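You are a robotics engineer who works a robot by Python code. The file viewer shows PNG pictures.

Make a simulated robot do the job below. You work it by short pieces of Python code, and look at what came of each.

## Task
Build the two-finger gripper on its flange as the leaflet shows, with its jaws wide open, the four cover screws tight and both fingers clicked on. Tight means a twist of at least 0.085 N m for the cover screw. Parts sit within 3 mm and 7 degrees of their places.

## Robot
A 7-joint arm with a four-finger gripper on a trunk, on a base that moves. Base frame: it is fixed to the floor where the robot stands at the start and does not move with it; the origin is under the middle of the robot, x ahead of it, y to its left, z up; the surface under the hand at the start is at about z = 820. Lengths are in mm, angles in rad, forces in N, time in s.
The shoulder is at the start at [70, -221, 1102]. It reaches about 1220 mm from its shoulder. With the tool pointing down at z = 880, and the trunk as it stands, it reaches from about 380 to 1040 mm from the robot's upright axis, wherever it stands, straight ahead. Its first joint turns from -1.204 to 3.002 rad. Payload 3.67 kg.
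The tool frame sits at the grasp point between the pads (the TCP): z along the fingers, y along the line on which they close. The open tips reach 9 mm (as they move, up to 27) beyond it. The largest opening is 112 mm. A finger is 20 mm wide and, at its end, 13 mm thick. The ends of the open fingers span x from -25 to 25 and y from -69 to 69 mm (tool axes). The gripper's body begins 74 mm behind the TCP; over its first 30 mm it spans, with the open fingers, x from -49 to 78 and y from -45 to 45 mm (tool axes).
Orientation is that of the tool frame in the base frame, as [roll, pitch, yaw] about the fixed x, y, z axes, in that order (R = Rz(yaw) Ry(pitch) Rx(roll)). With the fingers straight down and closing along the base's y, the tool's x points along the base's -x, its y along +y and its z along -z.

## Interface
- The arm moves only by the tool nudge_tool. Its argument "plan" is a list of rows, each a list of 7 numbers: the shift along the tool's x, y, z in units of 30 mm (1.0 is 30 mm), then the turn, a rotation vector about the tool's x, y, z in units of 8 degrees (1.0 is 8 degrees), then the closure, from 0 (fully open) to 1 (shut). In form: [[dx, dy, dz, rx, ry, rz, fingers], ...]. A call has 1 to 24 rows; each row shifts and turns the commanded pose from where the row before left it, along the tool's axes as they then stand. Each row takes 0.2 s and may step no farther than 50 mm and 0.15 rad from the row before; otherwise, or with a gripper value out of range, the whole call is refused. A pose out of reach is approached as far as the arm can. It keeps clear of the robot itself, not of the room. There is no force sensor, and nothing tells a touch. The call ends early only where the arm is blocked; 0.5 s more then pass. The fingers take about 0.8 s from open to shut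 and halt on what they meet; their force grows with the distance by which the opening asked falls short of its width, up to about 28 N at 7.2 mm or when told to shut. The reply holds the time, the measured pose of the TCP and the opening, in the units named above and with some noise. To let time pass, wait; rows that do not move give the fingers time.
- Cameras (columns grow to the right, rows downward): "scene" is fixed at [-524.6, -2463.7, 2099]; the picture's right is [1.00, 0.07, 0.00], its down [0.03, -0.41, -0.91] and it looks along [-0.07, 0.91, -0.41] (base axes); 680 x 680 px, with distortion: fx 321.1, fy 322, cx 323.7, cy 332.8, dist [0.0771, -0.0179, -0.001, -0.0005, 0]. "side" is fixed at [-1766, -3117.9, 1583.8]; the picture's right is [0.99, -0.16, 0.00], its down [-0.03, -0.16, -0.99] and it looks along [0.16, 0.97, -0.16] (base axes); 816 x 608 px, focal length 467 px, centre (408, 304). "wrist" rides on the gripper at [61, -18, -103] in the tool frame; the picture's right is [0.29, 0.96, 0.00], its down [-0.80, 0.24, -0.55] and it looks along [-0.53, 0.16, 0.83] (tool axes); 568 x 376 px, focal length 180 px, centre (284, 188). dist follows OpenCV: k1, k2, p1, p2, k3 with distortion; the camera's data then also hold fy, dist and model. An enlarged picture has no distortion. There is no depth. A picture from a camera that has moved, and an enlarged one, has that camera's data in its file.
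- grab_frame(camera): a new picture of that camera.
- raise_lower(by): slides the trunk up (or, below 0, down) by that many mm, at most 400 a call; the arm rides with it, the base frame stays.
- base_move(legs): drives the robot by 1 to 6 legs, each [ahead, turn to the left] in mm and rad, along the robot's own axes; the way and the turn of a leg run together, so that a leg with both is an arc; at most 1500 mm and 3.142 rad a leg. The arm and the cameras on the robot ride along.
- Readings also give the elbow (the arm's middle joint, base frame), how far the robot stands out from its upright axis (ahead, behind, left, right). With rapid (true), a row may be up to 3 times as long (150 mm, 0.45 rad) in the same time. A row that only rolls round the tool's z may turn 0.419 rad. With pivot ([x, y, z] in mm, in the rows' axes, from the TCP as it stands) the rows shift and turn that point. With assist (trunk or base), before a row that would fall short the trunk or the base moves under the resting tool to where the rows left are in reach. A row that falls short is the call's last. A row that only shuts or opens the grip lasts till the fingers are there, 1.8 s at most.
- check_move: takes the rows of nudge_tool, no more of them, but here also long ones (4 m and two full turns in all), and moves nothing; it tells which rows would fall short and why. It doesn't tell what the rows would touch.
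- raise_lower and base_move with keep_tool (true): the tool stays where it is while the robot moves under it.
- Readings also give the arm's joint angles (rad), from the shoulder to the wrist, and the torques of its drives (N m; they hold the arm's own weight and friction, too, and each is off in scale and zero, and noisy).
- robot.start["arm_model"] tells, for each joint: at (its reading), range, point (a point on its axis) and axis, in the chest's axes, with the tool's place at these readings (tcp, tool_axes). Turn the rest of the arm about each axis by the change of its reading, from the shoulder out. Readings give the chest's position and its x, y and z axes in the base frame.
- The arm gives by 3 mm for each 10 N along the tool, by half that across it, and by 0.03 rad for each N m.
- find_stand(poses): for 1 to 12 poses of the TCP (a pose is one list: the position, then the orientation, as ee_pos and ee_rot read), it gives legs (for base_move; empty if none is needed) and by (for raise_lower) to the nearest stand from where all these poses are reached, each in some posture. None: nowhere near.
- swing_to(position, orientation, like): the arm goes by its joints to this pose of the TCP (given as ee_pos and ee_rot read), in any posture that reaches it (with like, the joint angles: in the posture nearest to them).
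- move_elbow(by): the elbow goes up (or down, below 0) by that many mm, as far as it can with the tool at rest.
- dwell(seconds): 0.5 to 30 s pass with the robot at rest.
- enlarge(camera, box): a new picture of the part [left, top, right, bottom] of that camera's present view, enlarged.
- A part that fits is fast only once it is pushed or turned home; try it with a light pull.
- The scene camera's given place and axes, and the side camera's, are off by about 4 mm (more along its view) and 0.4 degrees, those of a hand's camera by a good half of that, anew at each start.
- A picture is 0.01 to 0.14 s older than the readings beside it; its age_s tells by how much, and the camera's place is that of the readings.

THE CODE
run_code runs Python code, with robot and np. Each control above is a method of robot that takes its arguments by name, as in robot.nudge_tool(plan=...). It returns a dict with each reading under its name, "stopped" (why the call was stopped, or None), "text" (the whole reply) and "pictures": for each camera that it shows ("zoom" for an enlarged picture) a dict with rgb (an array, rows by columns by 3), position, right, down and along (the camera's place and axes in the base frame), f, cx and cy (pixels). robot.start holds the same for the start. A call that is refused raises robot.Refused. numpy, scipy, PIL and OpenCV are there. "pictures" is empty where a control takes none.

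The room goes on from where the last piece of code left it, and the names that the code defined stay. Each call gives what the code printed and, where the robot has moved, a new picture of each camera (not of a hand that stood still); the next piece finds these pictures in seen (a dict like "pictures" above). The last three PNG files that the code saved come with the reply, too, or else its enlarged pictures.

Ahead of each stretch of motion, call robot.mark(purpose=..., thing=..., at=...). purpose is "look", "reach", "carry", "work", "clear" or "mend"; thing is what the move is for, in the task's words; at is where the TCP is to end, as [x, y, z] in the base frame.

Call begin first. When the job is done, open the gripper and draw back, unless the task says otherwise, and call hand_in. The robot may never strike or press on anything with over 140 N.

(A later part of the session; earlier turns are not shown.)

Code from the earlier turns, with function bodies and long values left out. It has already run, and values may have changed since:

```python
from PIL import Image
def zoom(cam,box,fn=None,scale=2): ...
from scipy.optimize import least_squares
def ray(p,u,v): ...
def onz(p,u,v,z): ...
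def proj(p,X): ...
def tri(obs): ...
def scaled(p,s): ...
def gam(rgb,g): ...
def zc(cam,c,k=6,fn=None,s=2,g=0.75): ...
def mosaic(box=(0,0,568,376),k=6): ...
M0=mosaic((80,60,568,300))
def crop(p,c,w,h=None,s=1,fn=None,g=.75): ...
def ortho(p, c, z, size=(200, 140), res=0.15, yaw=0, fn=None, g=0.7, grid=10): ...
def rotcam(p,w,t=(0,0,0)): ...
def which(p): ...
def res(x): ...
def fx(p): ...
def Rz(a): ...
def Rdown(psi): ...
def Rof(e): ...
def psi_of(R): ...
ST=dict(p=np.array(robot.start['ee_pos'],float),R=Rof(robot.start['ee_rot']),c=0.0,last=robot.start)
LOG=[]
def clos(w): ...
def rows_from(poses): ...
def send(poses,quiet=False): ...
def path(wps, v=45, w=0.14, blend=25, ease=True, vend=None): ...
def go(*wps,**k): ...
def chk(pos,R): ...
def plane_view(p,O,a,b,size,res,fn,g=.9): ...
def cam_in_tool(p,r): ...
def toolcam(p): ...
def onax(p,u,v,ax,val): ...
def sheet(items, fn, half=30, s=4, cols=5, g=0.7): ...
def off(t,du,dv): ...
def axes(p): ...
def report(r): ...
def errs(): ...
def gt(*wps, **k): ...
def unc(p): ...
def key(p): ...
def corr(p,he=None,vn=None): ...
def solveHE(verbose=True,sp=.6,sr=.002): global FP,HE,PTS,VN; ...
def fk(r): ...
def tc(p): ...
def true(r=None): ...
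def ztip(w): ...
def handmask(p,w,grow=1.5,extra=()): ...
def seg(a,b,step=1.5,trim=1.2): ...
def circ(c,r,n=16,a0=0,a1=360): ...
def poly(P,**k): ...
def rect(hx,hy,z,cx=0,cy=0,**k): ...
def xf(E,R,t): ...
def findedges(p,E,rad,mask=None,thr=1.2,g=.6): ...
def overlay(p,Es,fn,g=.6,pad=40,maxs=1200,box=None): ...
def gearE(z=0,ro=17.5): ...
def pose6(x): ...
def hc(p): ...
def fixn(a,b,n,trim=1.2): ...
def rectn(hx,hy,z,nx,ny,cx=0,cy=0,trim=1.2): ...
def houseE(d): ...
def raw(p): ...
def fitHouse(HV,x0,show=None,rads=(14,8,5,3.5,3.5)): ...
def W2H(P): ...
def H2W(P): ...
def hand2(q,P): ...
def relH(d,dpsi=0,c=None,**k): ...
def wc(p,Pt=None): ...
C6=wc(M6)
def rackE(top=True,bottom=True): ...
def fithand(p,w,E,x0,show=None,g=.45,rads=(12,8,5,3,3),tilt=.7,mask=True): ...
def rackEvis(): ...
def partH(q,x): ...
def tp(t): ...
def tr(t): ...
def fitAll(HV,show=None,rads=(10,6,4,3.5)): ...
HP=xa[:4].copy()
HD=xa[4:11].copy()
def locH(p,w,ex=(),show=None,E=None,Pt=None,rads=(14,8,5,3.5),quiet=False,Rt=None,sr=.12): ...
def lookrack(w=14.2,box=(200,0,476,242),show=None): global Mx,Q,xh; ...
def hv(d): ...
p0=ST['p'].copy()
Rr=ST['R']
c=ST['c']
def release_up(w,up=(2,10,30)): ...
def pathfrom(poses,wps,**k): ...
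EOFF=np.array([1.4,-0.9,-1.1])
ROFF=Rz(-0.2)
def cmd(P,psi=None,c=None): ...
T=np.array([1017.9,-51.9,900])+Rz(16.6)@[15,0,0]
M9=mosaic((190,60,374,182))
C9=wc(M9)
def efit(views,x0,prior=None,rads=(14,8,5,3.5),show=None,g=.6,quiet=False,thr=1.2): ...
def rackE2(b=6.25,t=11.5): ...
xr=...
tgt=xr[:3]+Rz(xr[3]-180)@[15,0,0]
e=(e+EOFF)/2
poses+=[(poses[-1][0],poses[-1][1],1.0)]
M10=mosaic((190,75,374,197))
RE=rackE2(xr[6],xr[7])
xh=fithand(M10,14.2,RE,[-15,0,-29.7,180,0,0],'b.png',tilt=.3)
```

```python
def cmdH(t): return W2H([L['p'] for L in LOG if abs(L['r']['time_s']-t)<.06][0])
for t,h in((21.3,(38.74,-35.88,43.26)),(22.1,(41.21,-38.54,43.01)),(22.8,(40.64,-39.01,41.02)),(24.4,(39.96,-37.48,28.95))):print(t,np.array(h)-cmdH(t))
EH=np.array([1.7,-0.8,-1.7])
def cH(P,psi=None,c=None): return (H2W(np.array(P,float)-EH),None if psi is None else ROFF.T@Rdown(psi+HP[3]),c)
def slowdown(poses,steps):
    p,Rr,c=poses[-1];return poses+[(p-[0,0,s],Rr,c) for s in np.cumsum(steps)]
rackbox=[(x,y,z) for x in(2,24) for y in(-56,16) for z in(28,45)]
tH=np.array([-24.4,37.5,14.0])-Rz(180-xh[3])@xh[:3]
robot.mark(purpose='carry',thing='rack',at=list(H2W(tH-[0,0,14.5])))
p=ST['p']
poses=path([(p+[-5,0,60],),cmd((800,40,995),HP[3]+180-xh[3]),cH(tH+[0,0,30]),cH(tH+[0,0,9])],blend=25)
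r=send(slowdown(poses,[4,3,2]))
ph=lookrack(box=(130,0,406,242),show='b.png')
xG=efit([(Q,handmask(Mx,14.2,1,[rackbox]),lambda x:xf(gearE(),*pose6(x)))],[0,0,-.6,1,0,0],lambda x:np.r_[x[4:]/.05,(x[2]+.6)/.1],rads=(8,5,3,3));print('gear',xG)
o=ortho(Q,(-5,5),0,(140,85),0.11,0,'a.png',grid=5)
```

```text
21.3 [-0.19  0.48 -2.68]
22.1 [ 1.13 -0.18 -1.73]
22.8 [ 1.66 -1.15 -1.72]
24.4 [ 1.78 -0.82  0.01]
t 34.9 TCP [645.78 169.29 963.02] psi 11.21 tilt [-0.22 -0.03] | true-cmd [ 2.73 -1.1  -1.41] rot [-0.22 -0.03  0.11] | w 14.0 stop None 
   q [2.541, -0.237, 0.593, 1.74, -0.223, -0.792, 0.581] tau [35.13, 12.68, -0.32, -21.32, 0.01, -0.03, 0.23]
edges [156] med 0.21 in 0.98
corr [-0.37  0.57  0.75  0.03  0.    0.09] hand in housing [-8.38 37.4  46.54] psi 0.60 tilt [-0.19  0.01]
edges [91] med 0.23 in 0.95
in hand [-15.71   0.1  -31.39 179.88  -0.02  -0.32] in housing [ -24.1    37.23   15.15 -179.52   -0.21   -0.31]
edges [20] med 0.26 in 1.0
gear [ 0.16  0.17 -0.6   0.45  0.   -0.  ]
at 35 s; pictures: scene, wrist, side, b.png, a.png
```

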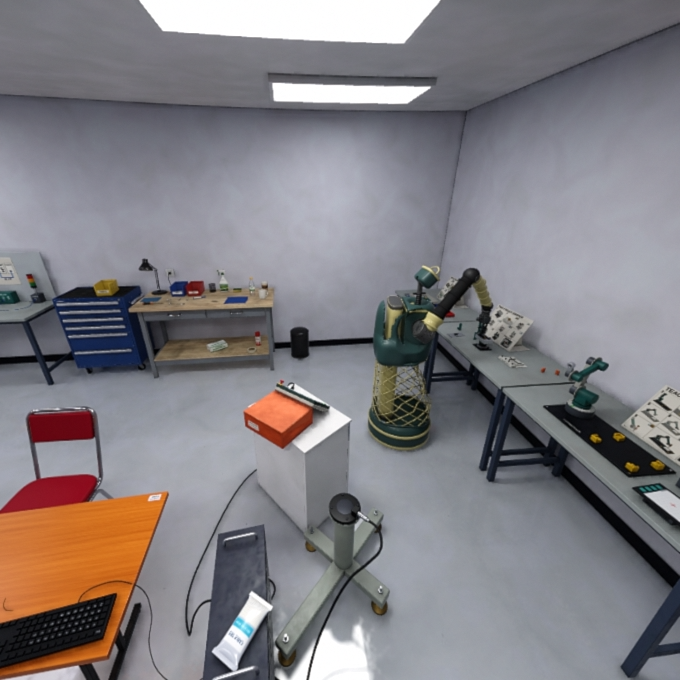

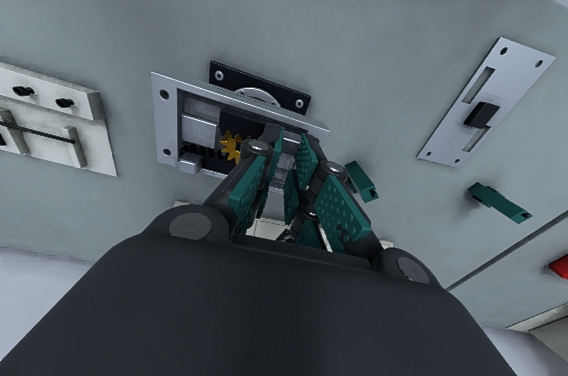

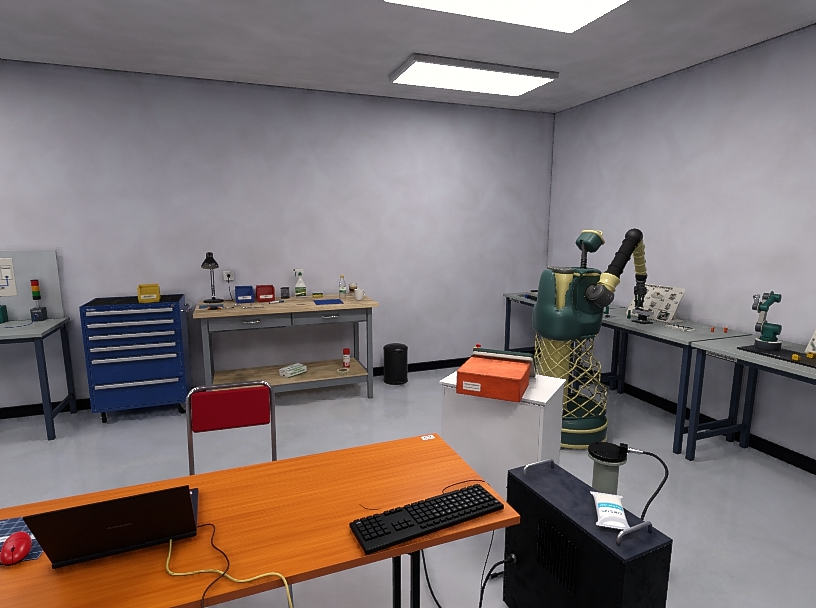

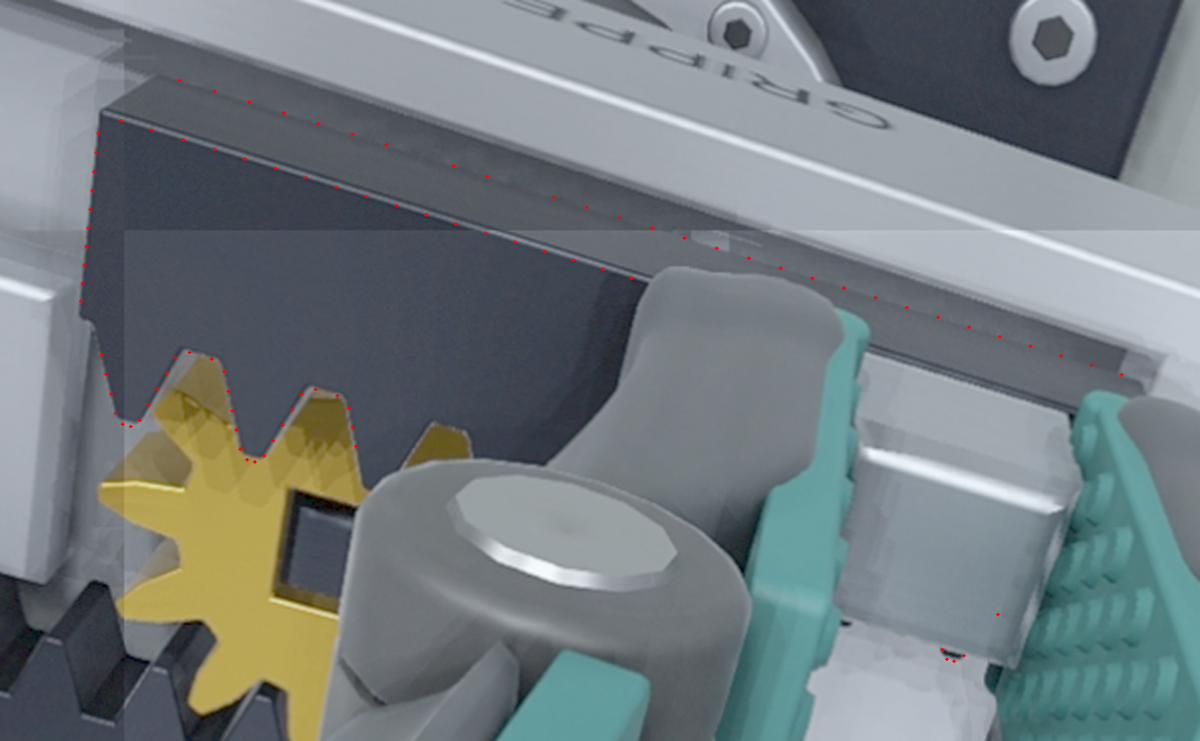

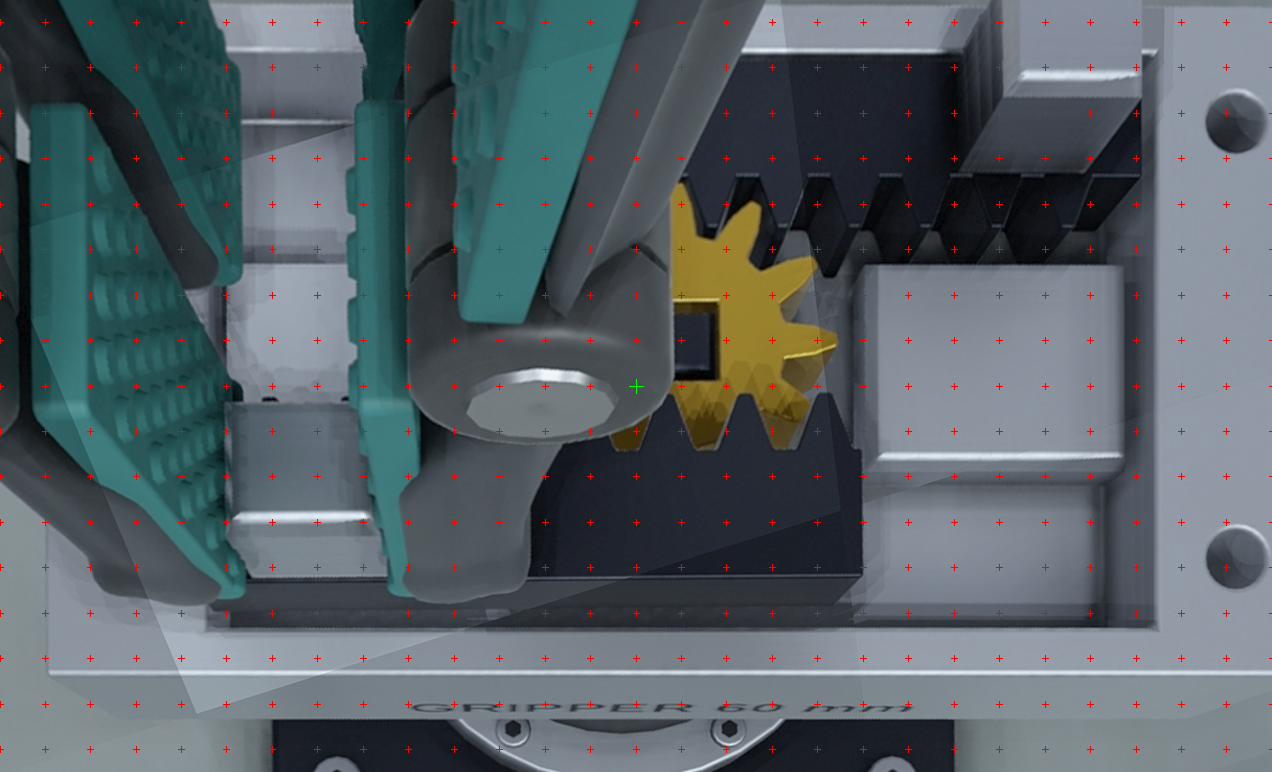

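```python
robot.mark(purpose='work',thing='rack',at=list(H2W([-8.7,37.6,31])))
p0=ST['p'].copy();Rr=Rz(-.55)@ST['R'];c=ST['c']
poses=[(p0+hv((-.3,.3,-z)),Rr,c) for z in(1.2,3,5,8,11.5,14.5,16.6)]
r=send(poses)
ph=lookrack(box=(130,0,406,242))
o=ortho(Q,(-5,5),-.4,(140,85),0.11,0,'a.png',grid=5)
```

```text
t 36.5 TCP [644.79 170.6  947.6 ] psi 10.37 tilt [-0.25  0.07] | true-cmd [ 2.09 -0.03 -0.23] rot [-0.25  0.07 -0.19] | w 14.0 stop None 
   q [2.519, -0.243, 0.592, 1.745, -0.239, -0.77, 0.607] tau [34.34, 11.63, -1.18, -20.61, -0.12, 0.17, 0.28]
edges [151] med 0.21 in 0.98
corr [-0.27 -0.36  0.82 -0.09 -0.02  0.11] hand in housing [-8.98 37.74 31.18] psi -0.23 tilt [-0.32  0.1 ]
edges [65] med 0.44 in 0.83
in hand [-17.04   0.68 -29.04 180.06  -0.13  -0.3 ] in housing [-26.06  38.33   2.17 179.84  -0.45  -0.2 ]
at 37 s; pictures: scene, wrist, side, a.png
```

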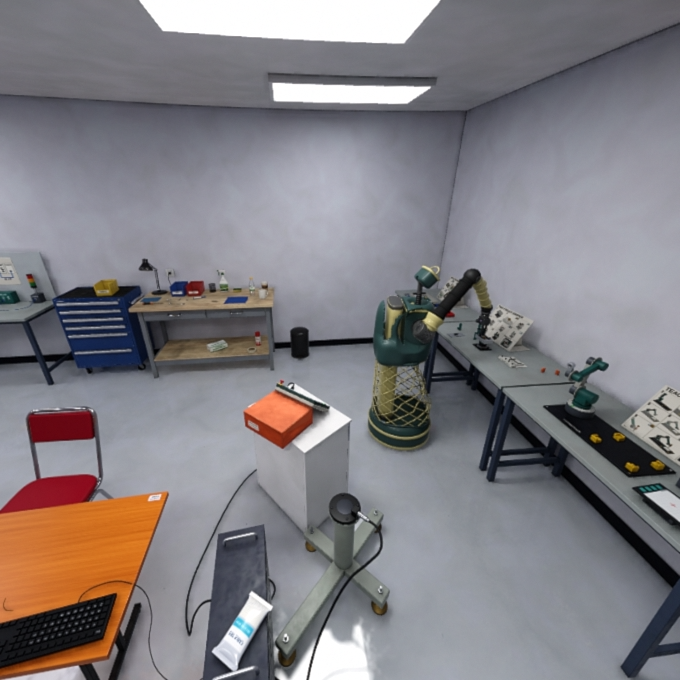

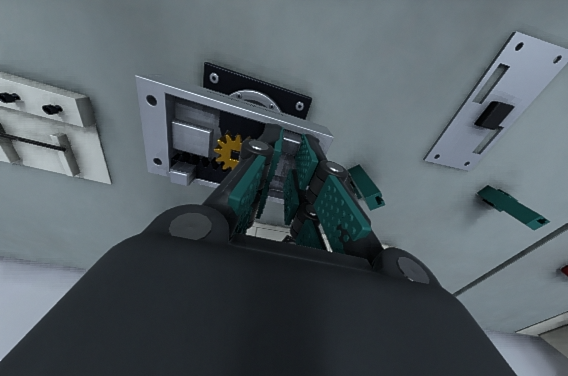

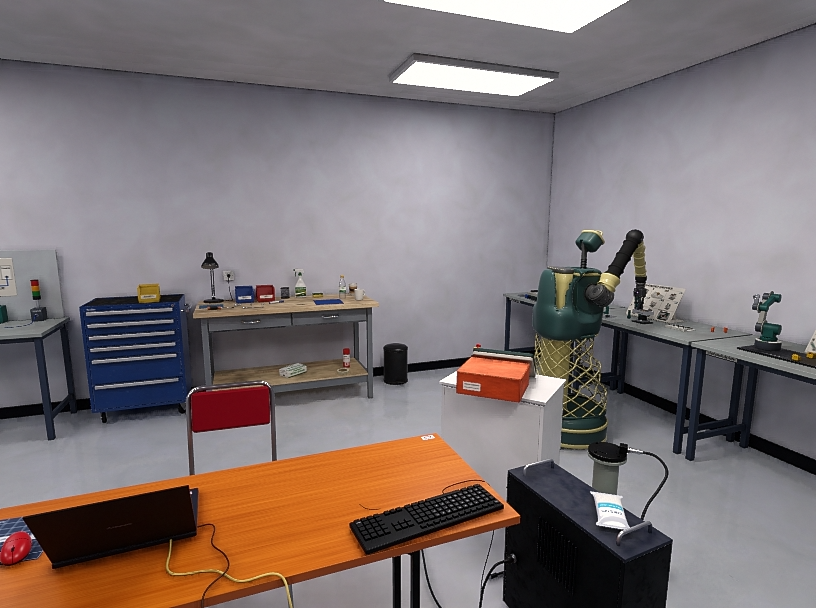

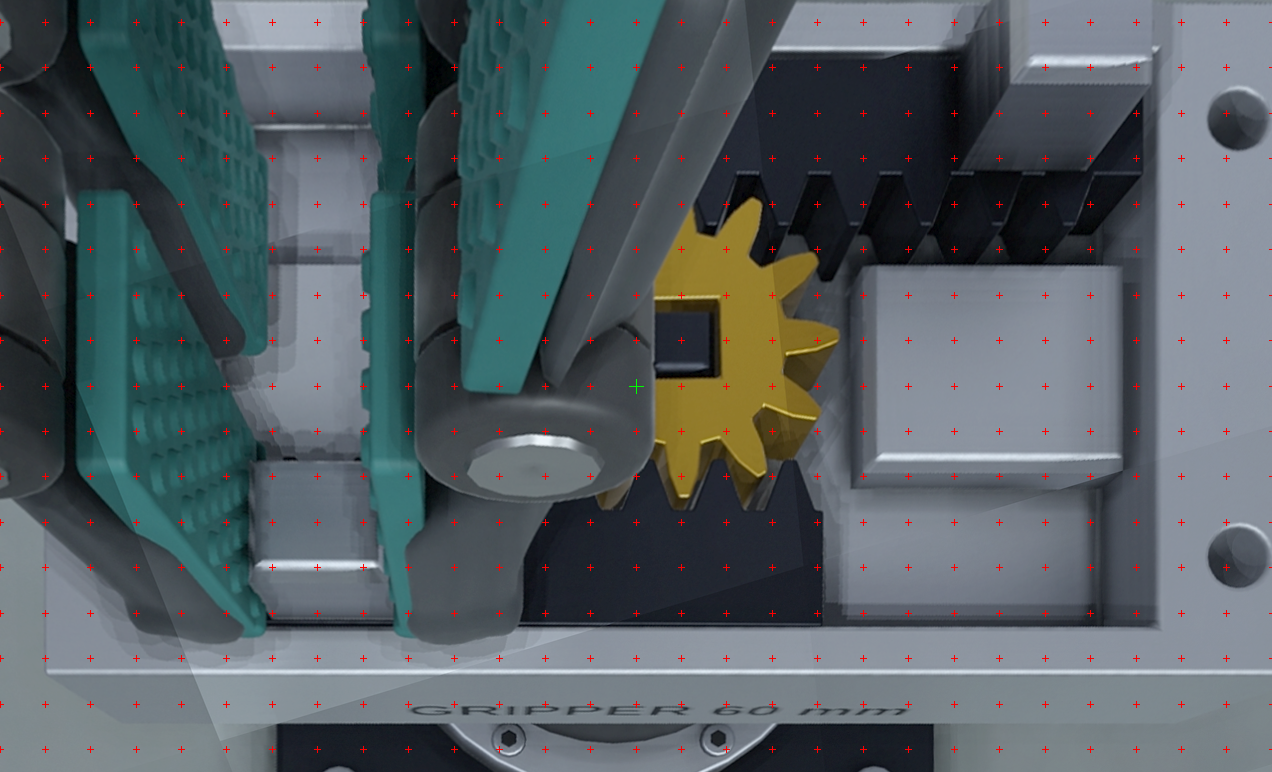

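```python
MC=wc(mosaic((335,25,568,240)),H2W(Q['Pt']))
C0=wc(M0,np.array([630.1,-81.9,1115.8]))
def coverE(d,knob=True):
    ox,oy,hx,hy,hr,sx0,sx1,sy0,sy1=d[:9]
    E=[rectn(ox,oy,0,28,50)]+[circ((sx*hx,sy*hy,0),hr,14) for sx in(1,-1) for sy in(1,-1)]
    for s in(1,-1):E.append(rectn((sx1-sx0)/2,(sy1-sy0)/2,0,8,16,s*(sx0+sx1)/2,-s*(sy0+sy1)/2))
    return np.vstack(E)
CD=np.array([36.8,69.7,24.05,61,3.4,17.8,30.8,7.7,45.2])
xc=efit([(C0,None,lambda x:xf(coverE(x[10:]),Rz(x[3]),x[:3]+x[4:7]*[1,1,1])),(MC,None,lambda x:xf(coverE(x[10:]),Rz(x[3]),x[:3]+x[7:10]))],np.r_[518,385,822,14.6-90,np.zeros(6),CD],lambda x:np.r_[x[4:10]/.6,(x[12:14]-CD[2:4])/.05,(x[10:]-CD)/1.],rads=(22,14,8,5,3.5,3),show=[None,'a.png'])
print(xc)
Image.fromarray(gam(MC['rgb'][750:1290,0:1398],.55)).save('b.png')
for ps in(14.6,):chk((518,384,852),Rdown(ps))
```

```text
edges [297, 293] med 0.23 in 0.99
[518.54 383.74 824.68 -75.44  -0.37   0.31   0.72   0.37  -0.31  -0.72  37.12  70.    24.06  61.     3.42  18.01  31.17   8.06  45.58]
(518, 384, 852) every row is in reach
at 37 s; pictures: scene, wrist, side, a.png, b.png
```

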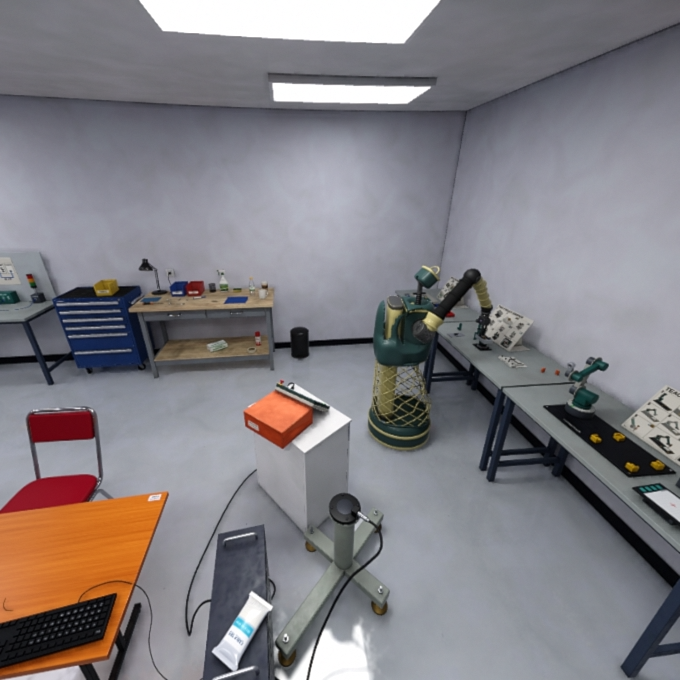

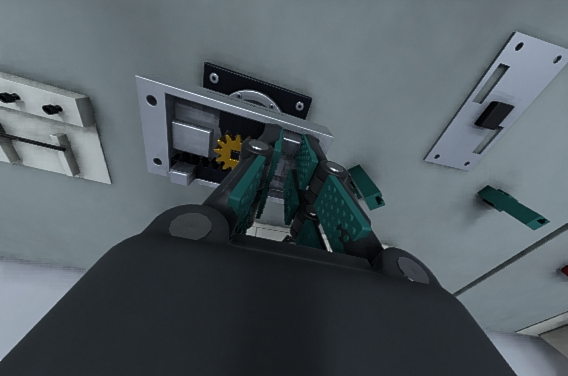

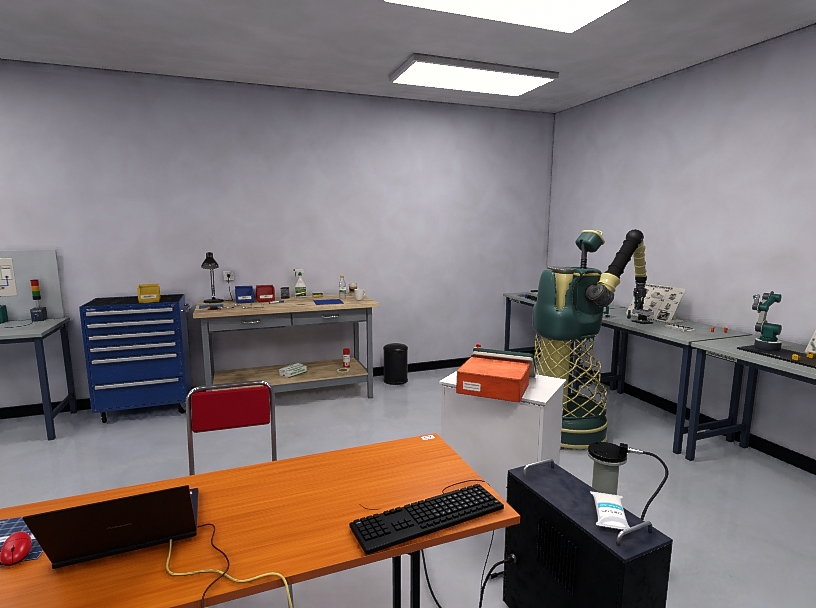

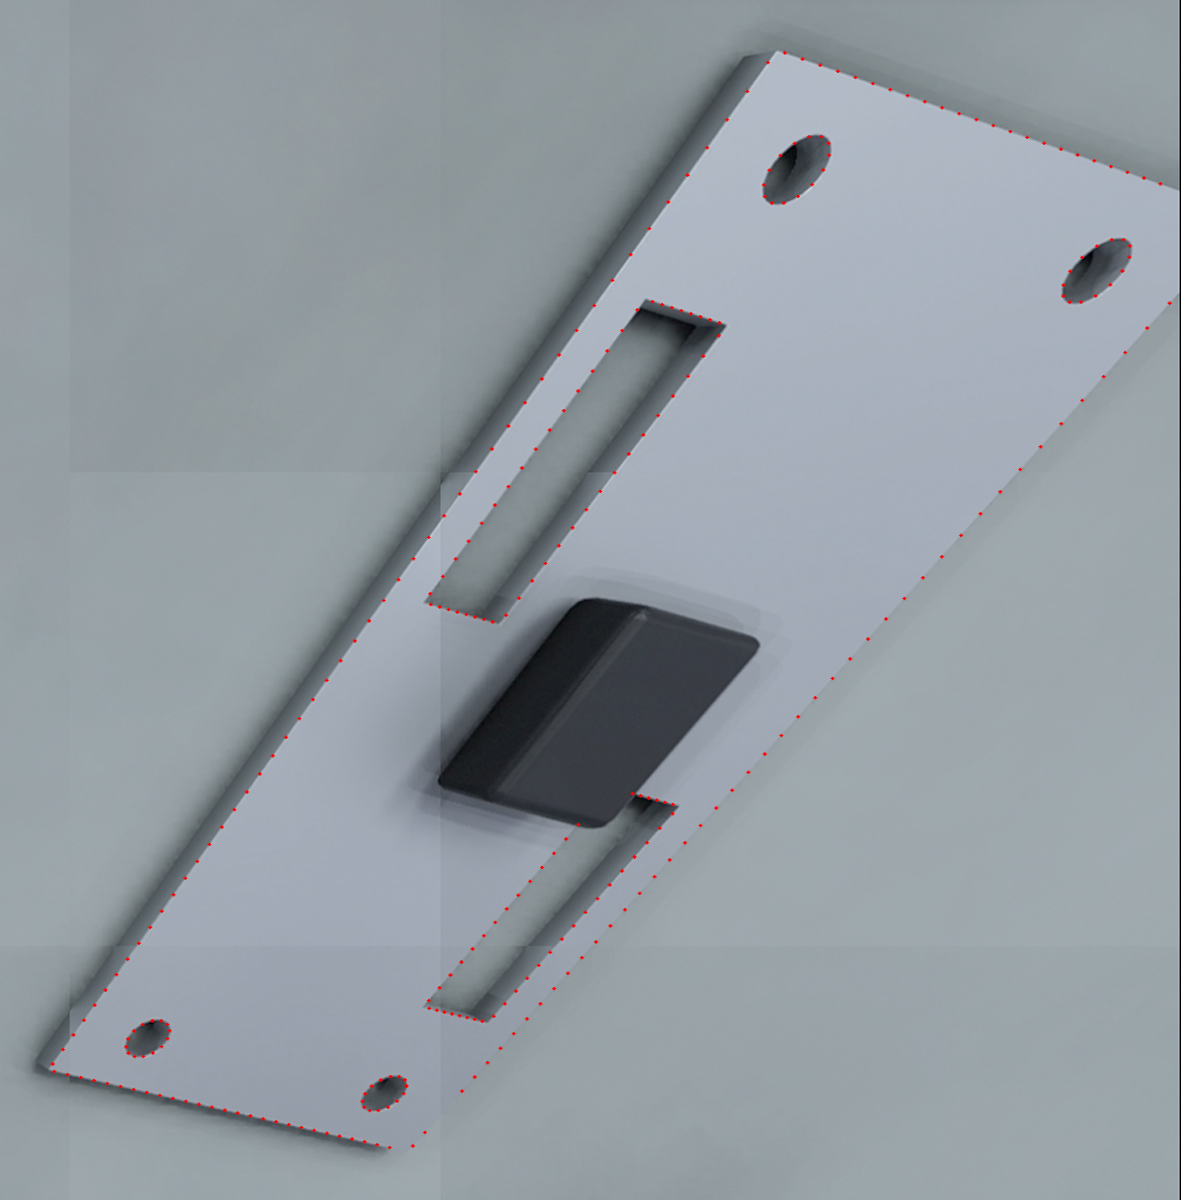

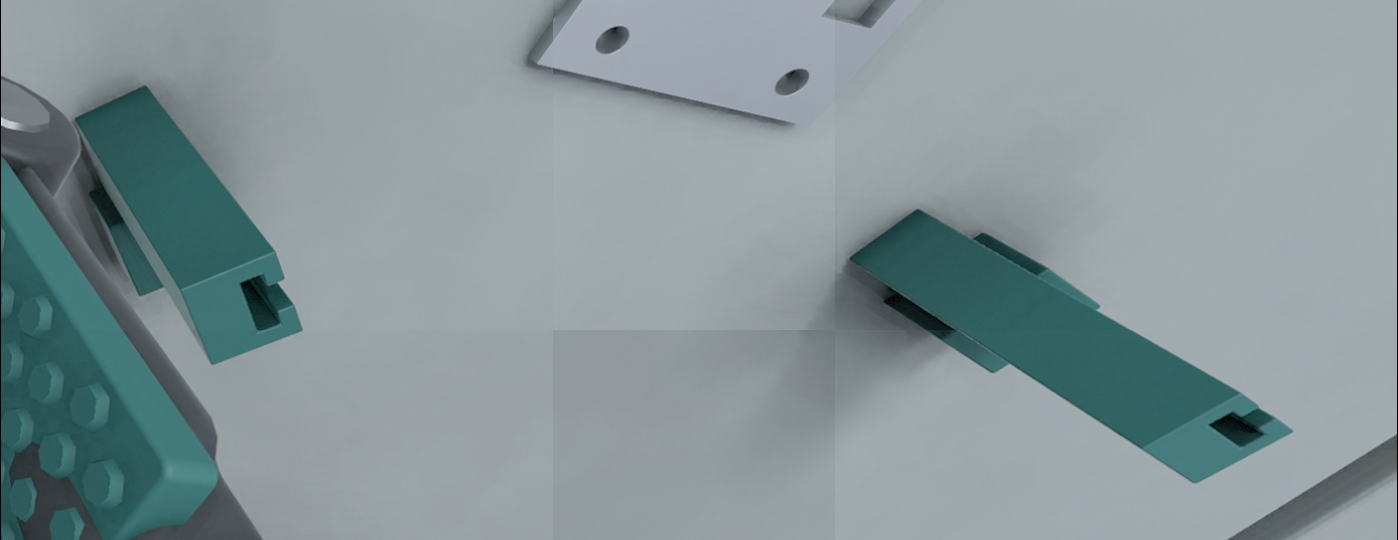

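```python
CD=xc[10:].copy()
robot.mark(purpose='clear',thing='rack',at=list(true()[0]+[0,0,35]))
r=send(release_up(23,(4,14,35)),quiet=True)
zc('wrist',(250,140),2.6,'b.png')
robot.mark(purpose='reach',thing='cover',at=[518.5,383.7,853])
r=go(cmd((540,340,965),14.56,clos(32)),cmd((518.5,383.7,915)),cmd((518.5,383.7,880)),blend=25)
M11=mosaic((190,10,374,252));C11=wc(M11)
xc=efit([(C11,handmask(M11,32),lambda x:xf(coverE(CD),Rz(x[3]),x[:3]))],xc[:4],None,rads=(22,14,8,5,3.5,3),show=['a.png'])
print(xc)
o=ortho(C11,xc[:2],xc[2]+10,(60,60),0.08,np.radians(xc[3]+90),'c.png',grid=5,g=.5)
```

```text
t 40.6 TCP [519.83 383.87 878.84] psi 14.58 tilt [0.03 0.04] | true-cmd [ 2.73 -0.73 -2.26] rot [ 0.03  0.04 -0.18] | w 31.3 stop None 
   q [2.164, -0.33, 1.063, 1.588, -0.885, -0.963, 1.286] tau [35.85, 13.15, 6.47, -17.05, 0.0, 0.0, 0.22]
edges [170] med 0.47 in 1.0
[518.88 382.84 821.6  -75.42]
at 41 s; pictures: scene, wrist, side, b.png, a.png, c.png
```

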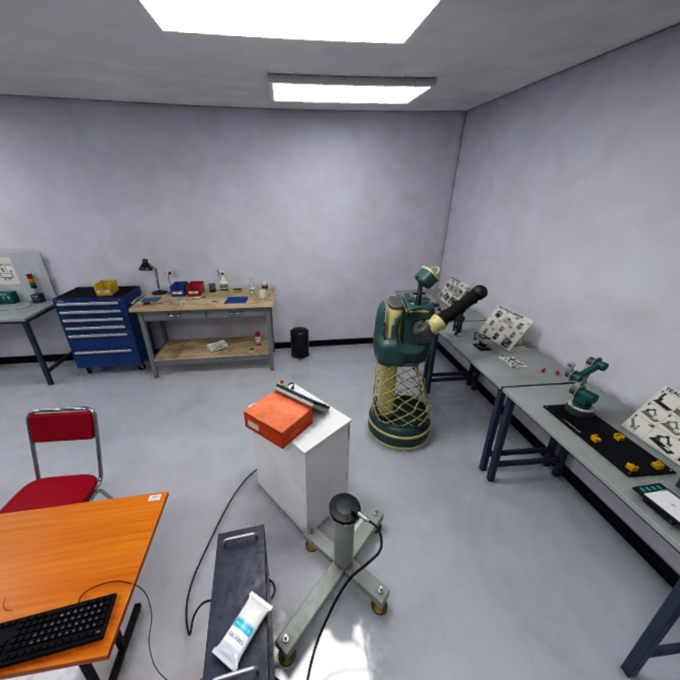

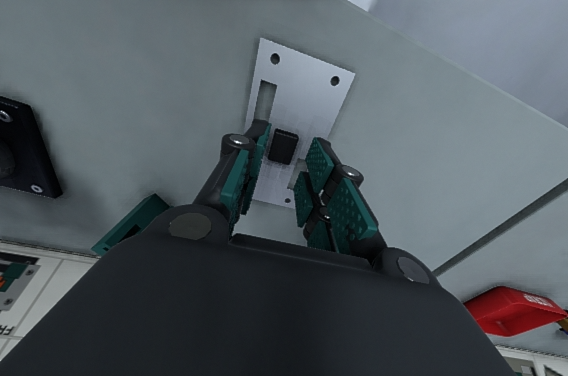

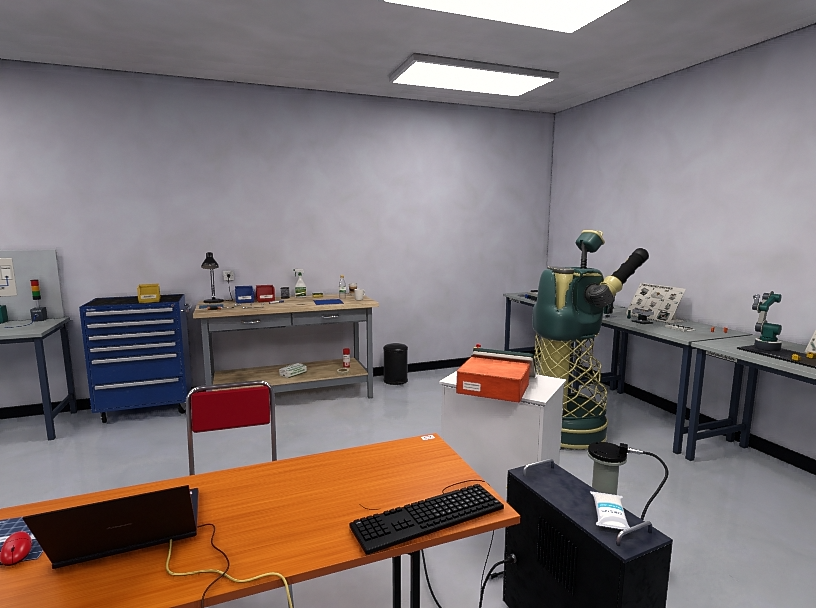

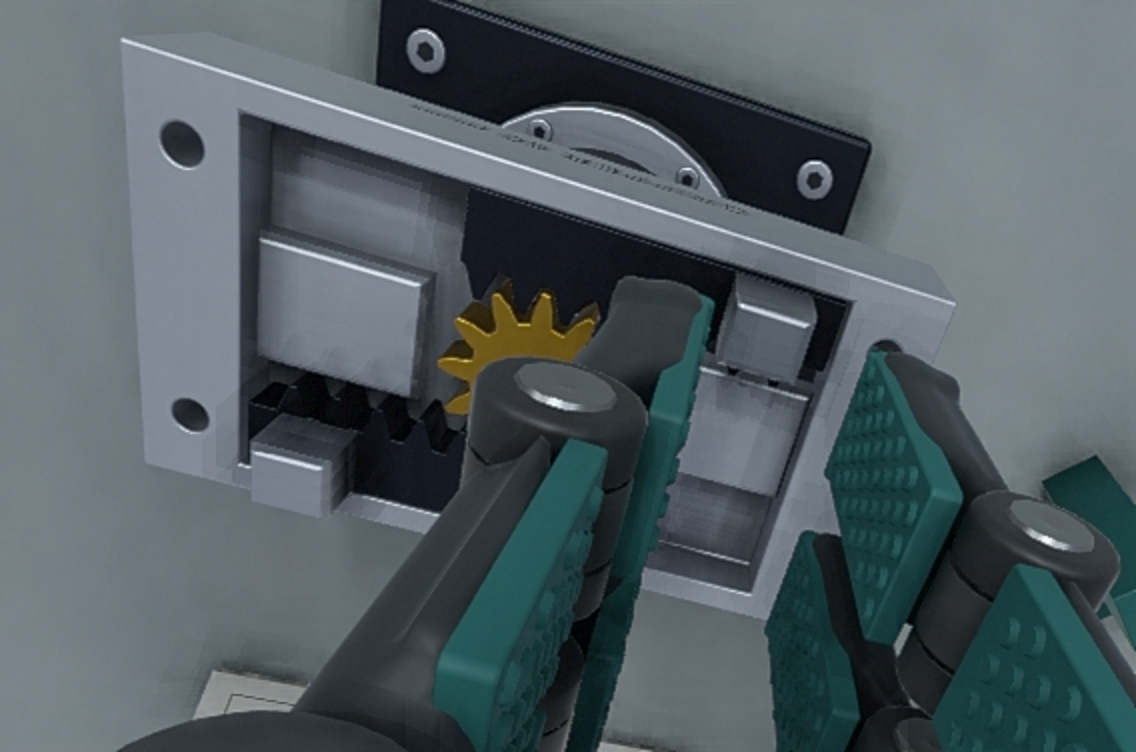

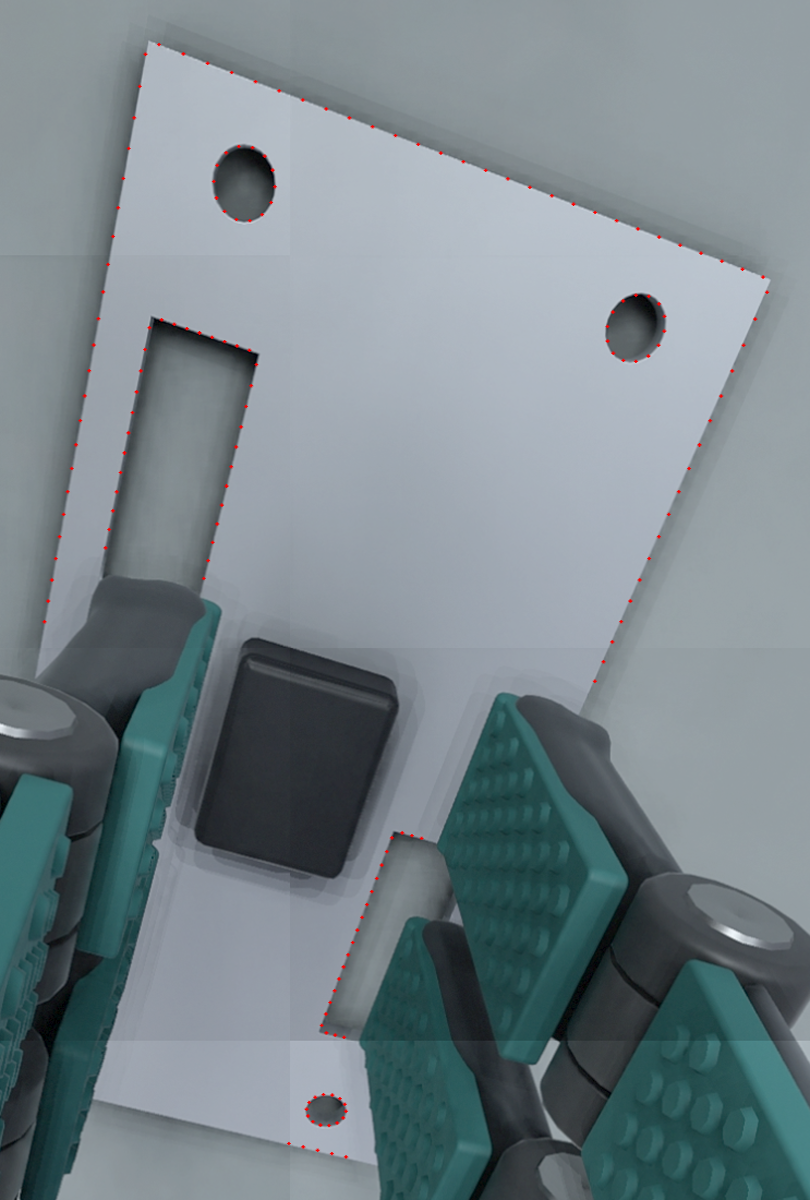

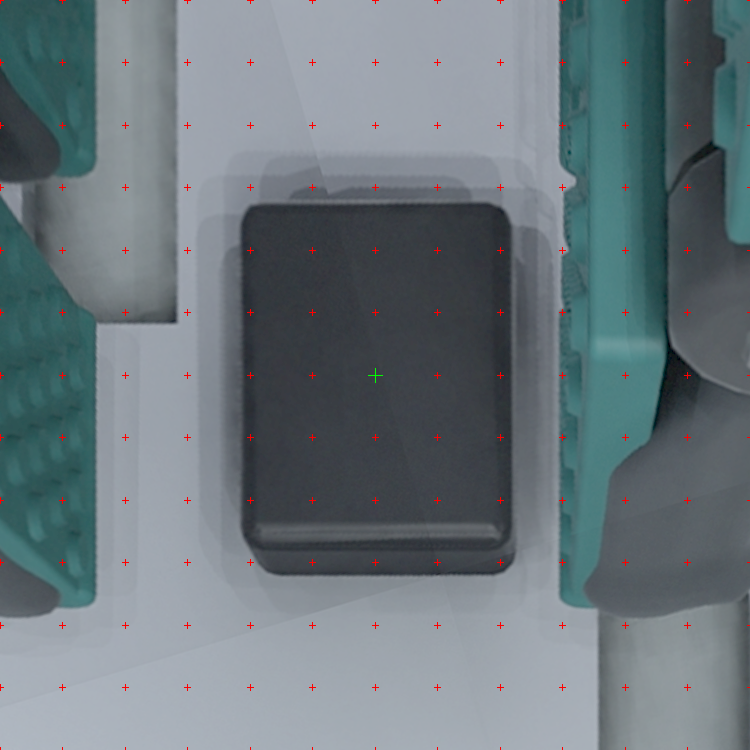

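```python
d=np.r_[xc[:2],xc[2]+2.2+26.8]-true()[0]+[0.3,0,-0.6];print(d)
poses=path([(ST['p']+d,None,clos(30))],v=12)
poses+=[(poses[-1][0],poses[-1][1],clos(10))]
r=send(poses)
M12=mosaic((190,0,374,242))
xh=fithand(M12,22,coverE(CD),[0,0,-29,-90,0,0],'a.png',g=.6,tilt=1,rads=(14,8,5,3,3));print(xh)
```

```text
[ -0.66  -1.03 -28.84]
t 42.3 TCP [518.74 383.54 851.91] psi 14.57 tilt [-0.04  0.12] | true-cmd [ 2.29 -0.03 -0.35] rot [-0.04  0.12 -0.19] | w 21.8 stop None 
   q [2.098, -0.33, 1.063, 1.587, -0.963, -0.965, 1.33] tau [35.16, 10.69, 6.99, -16.67, -0.1, -0.16, 0.25]
edges [132] med 0.34 in 0.98
[  0.25   0.34 -28.72 -89.72  -0.08  -0.32]
at 42 s; pictures: scene, wrist, side, a.png
```

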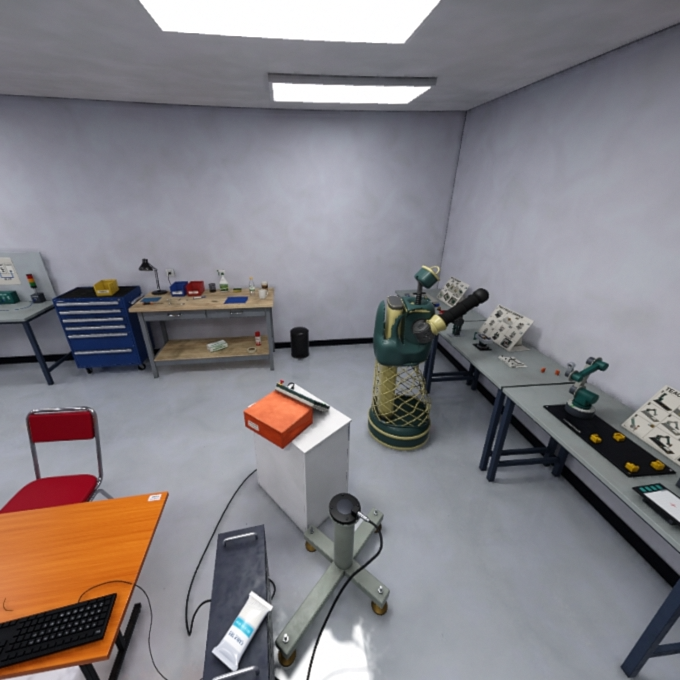

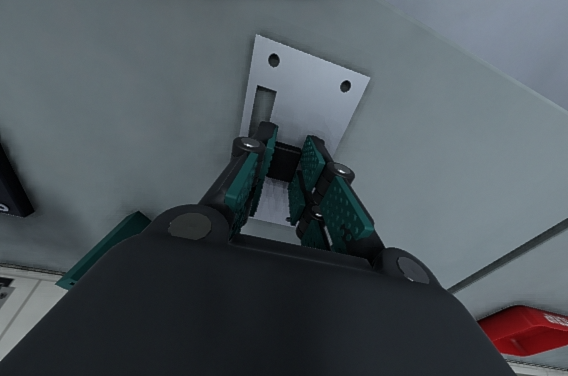

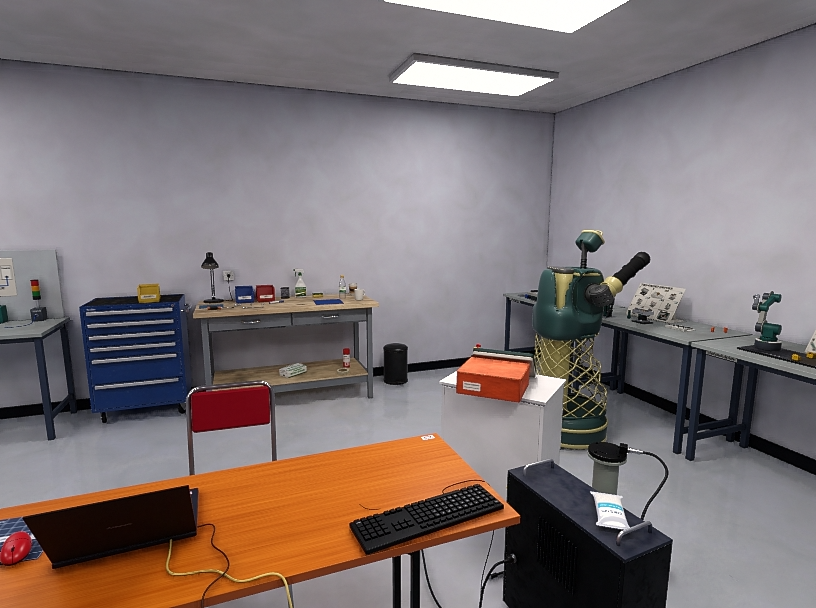

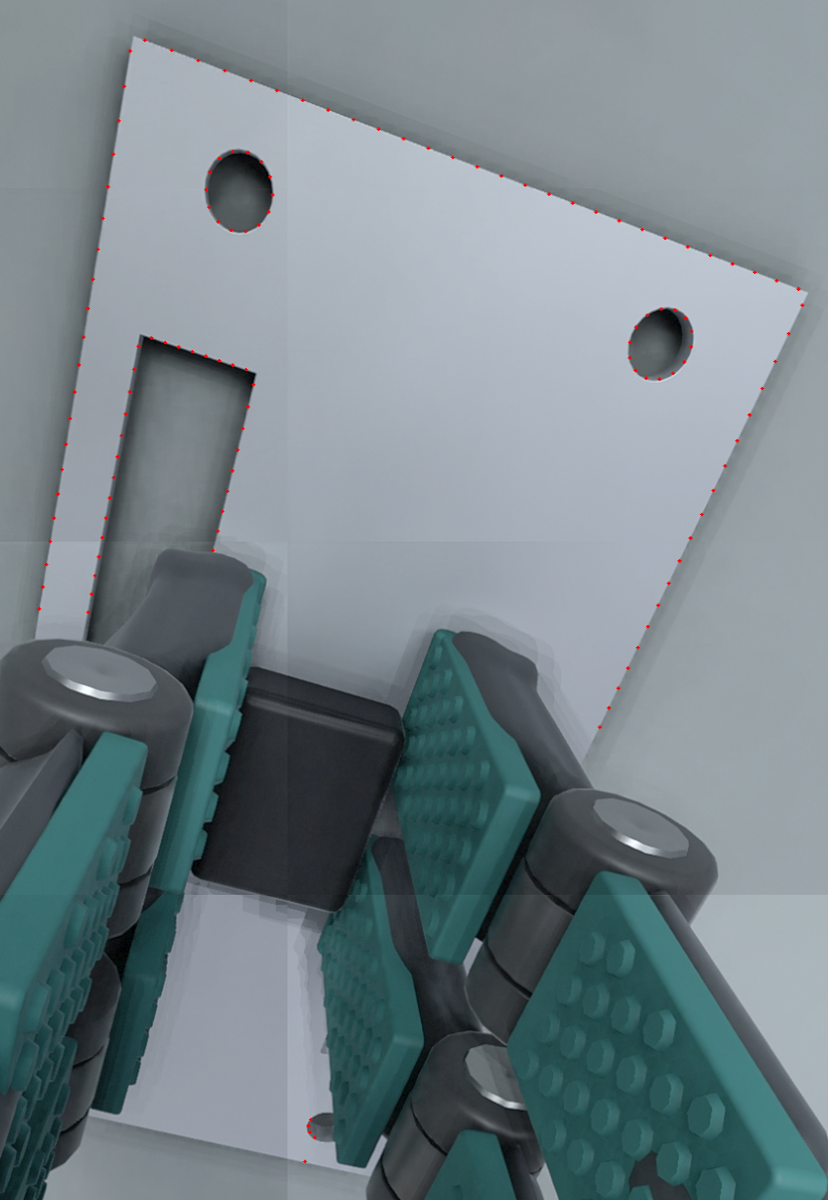

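```python
EH=np.array([1.3,-0.9,-1.3])
psi=0-xh[3]
tH=np.array([0,0,22.2])-Rz(psi)@xh[:3]
robot.mark(purpose='carry',thing='cover',at=list(H2W(tH-[0,0,18])))
p=ST['p']
poses=path([(p+[0,0,90],),cmd((570,290,1000),60),cH(tH+[0,0,32],psi),cH(tH+[0,0,9])],blend=25)
r=send(slowdown(poses,[4,3,2]))
M13=mosaic((190,0,374,242))
xh=fithand(M13,22,coverE(CD),xh,None,g=.6,tilt=1,rads=(5,3,3));print(xh)
def sensH(p):
    q=raw(p);Rh=Rz(HP[3]);Pt,Rt=true();D=Rt@q['Rt'].T
    for k in('right','down','along','Rt'):q[k]=Rh.T@D@q[k]
    q['position']=W2H(Pt+D@(q['position']-q['Pt']));q['Pt']=W2H(Pt);return q
Q=sensH(M13);print('cover in housing (by sensors)',partH(Q,xh))
overlay(Q,[houseE(HD),np.vstack([rectn(6.25,7.25,13.3,10,10,24.6,-37.3,.2),rectn(5.15,6.15,15.1,10,10,24.6,-37.3,.2)])],'a.png',box=(330,150,1104,850))
```

```text
t 46.6 TCP [662.13 134.4  969.07] psi 100.37 tilt [-0.1   0.15] | true-cmd [ 2.77 -0.78 -0.38] rot [-0.1   0.15 -0.25] | w 21.8 stop None 
   q [1.986, 0.255, 1.258, 1.752, -1.197, -1.318, -0.367] tau [43.83, 0.28, 11.41, -13.38, -0.12, -0.05, 0.16]
edges [132] med 0.33 in 0.94
[  0.31   0.3  -28.76 -89.78   0.05  -0.32]
cover in housing (by sensors) [ 1.23 -0.35 23.08 -0.11  0.25  0.22]
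at 47 s; pictures: scene, wrist, side, a.png
```

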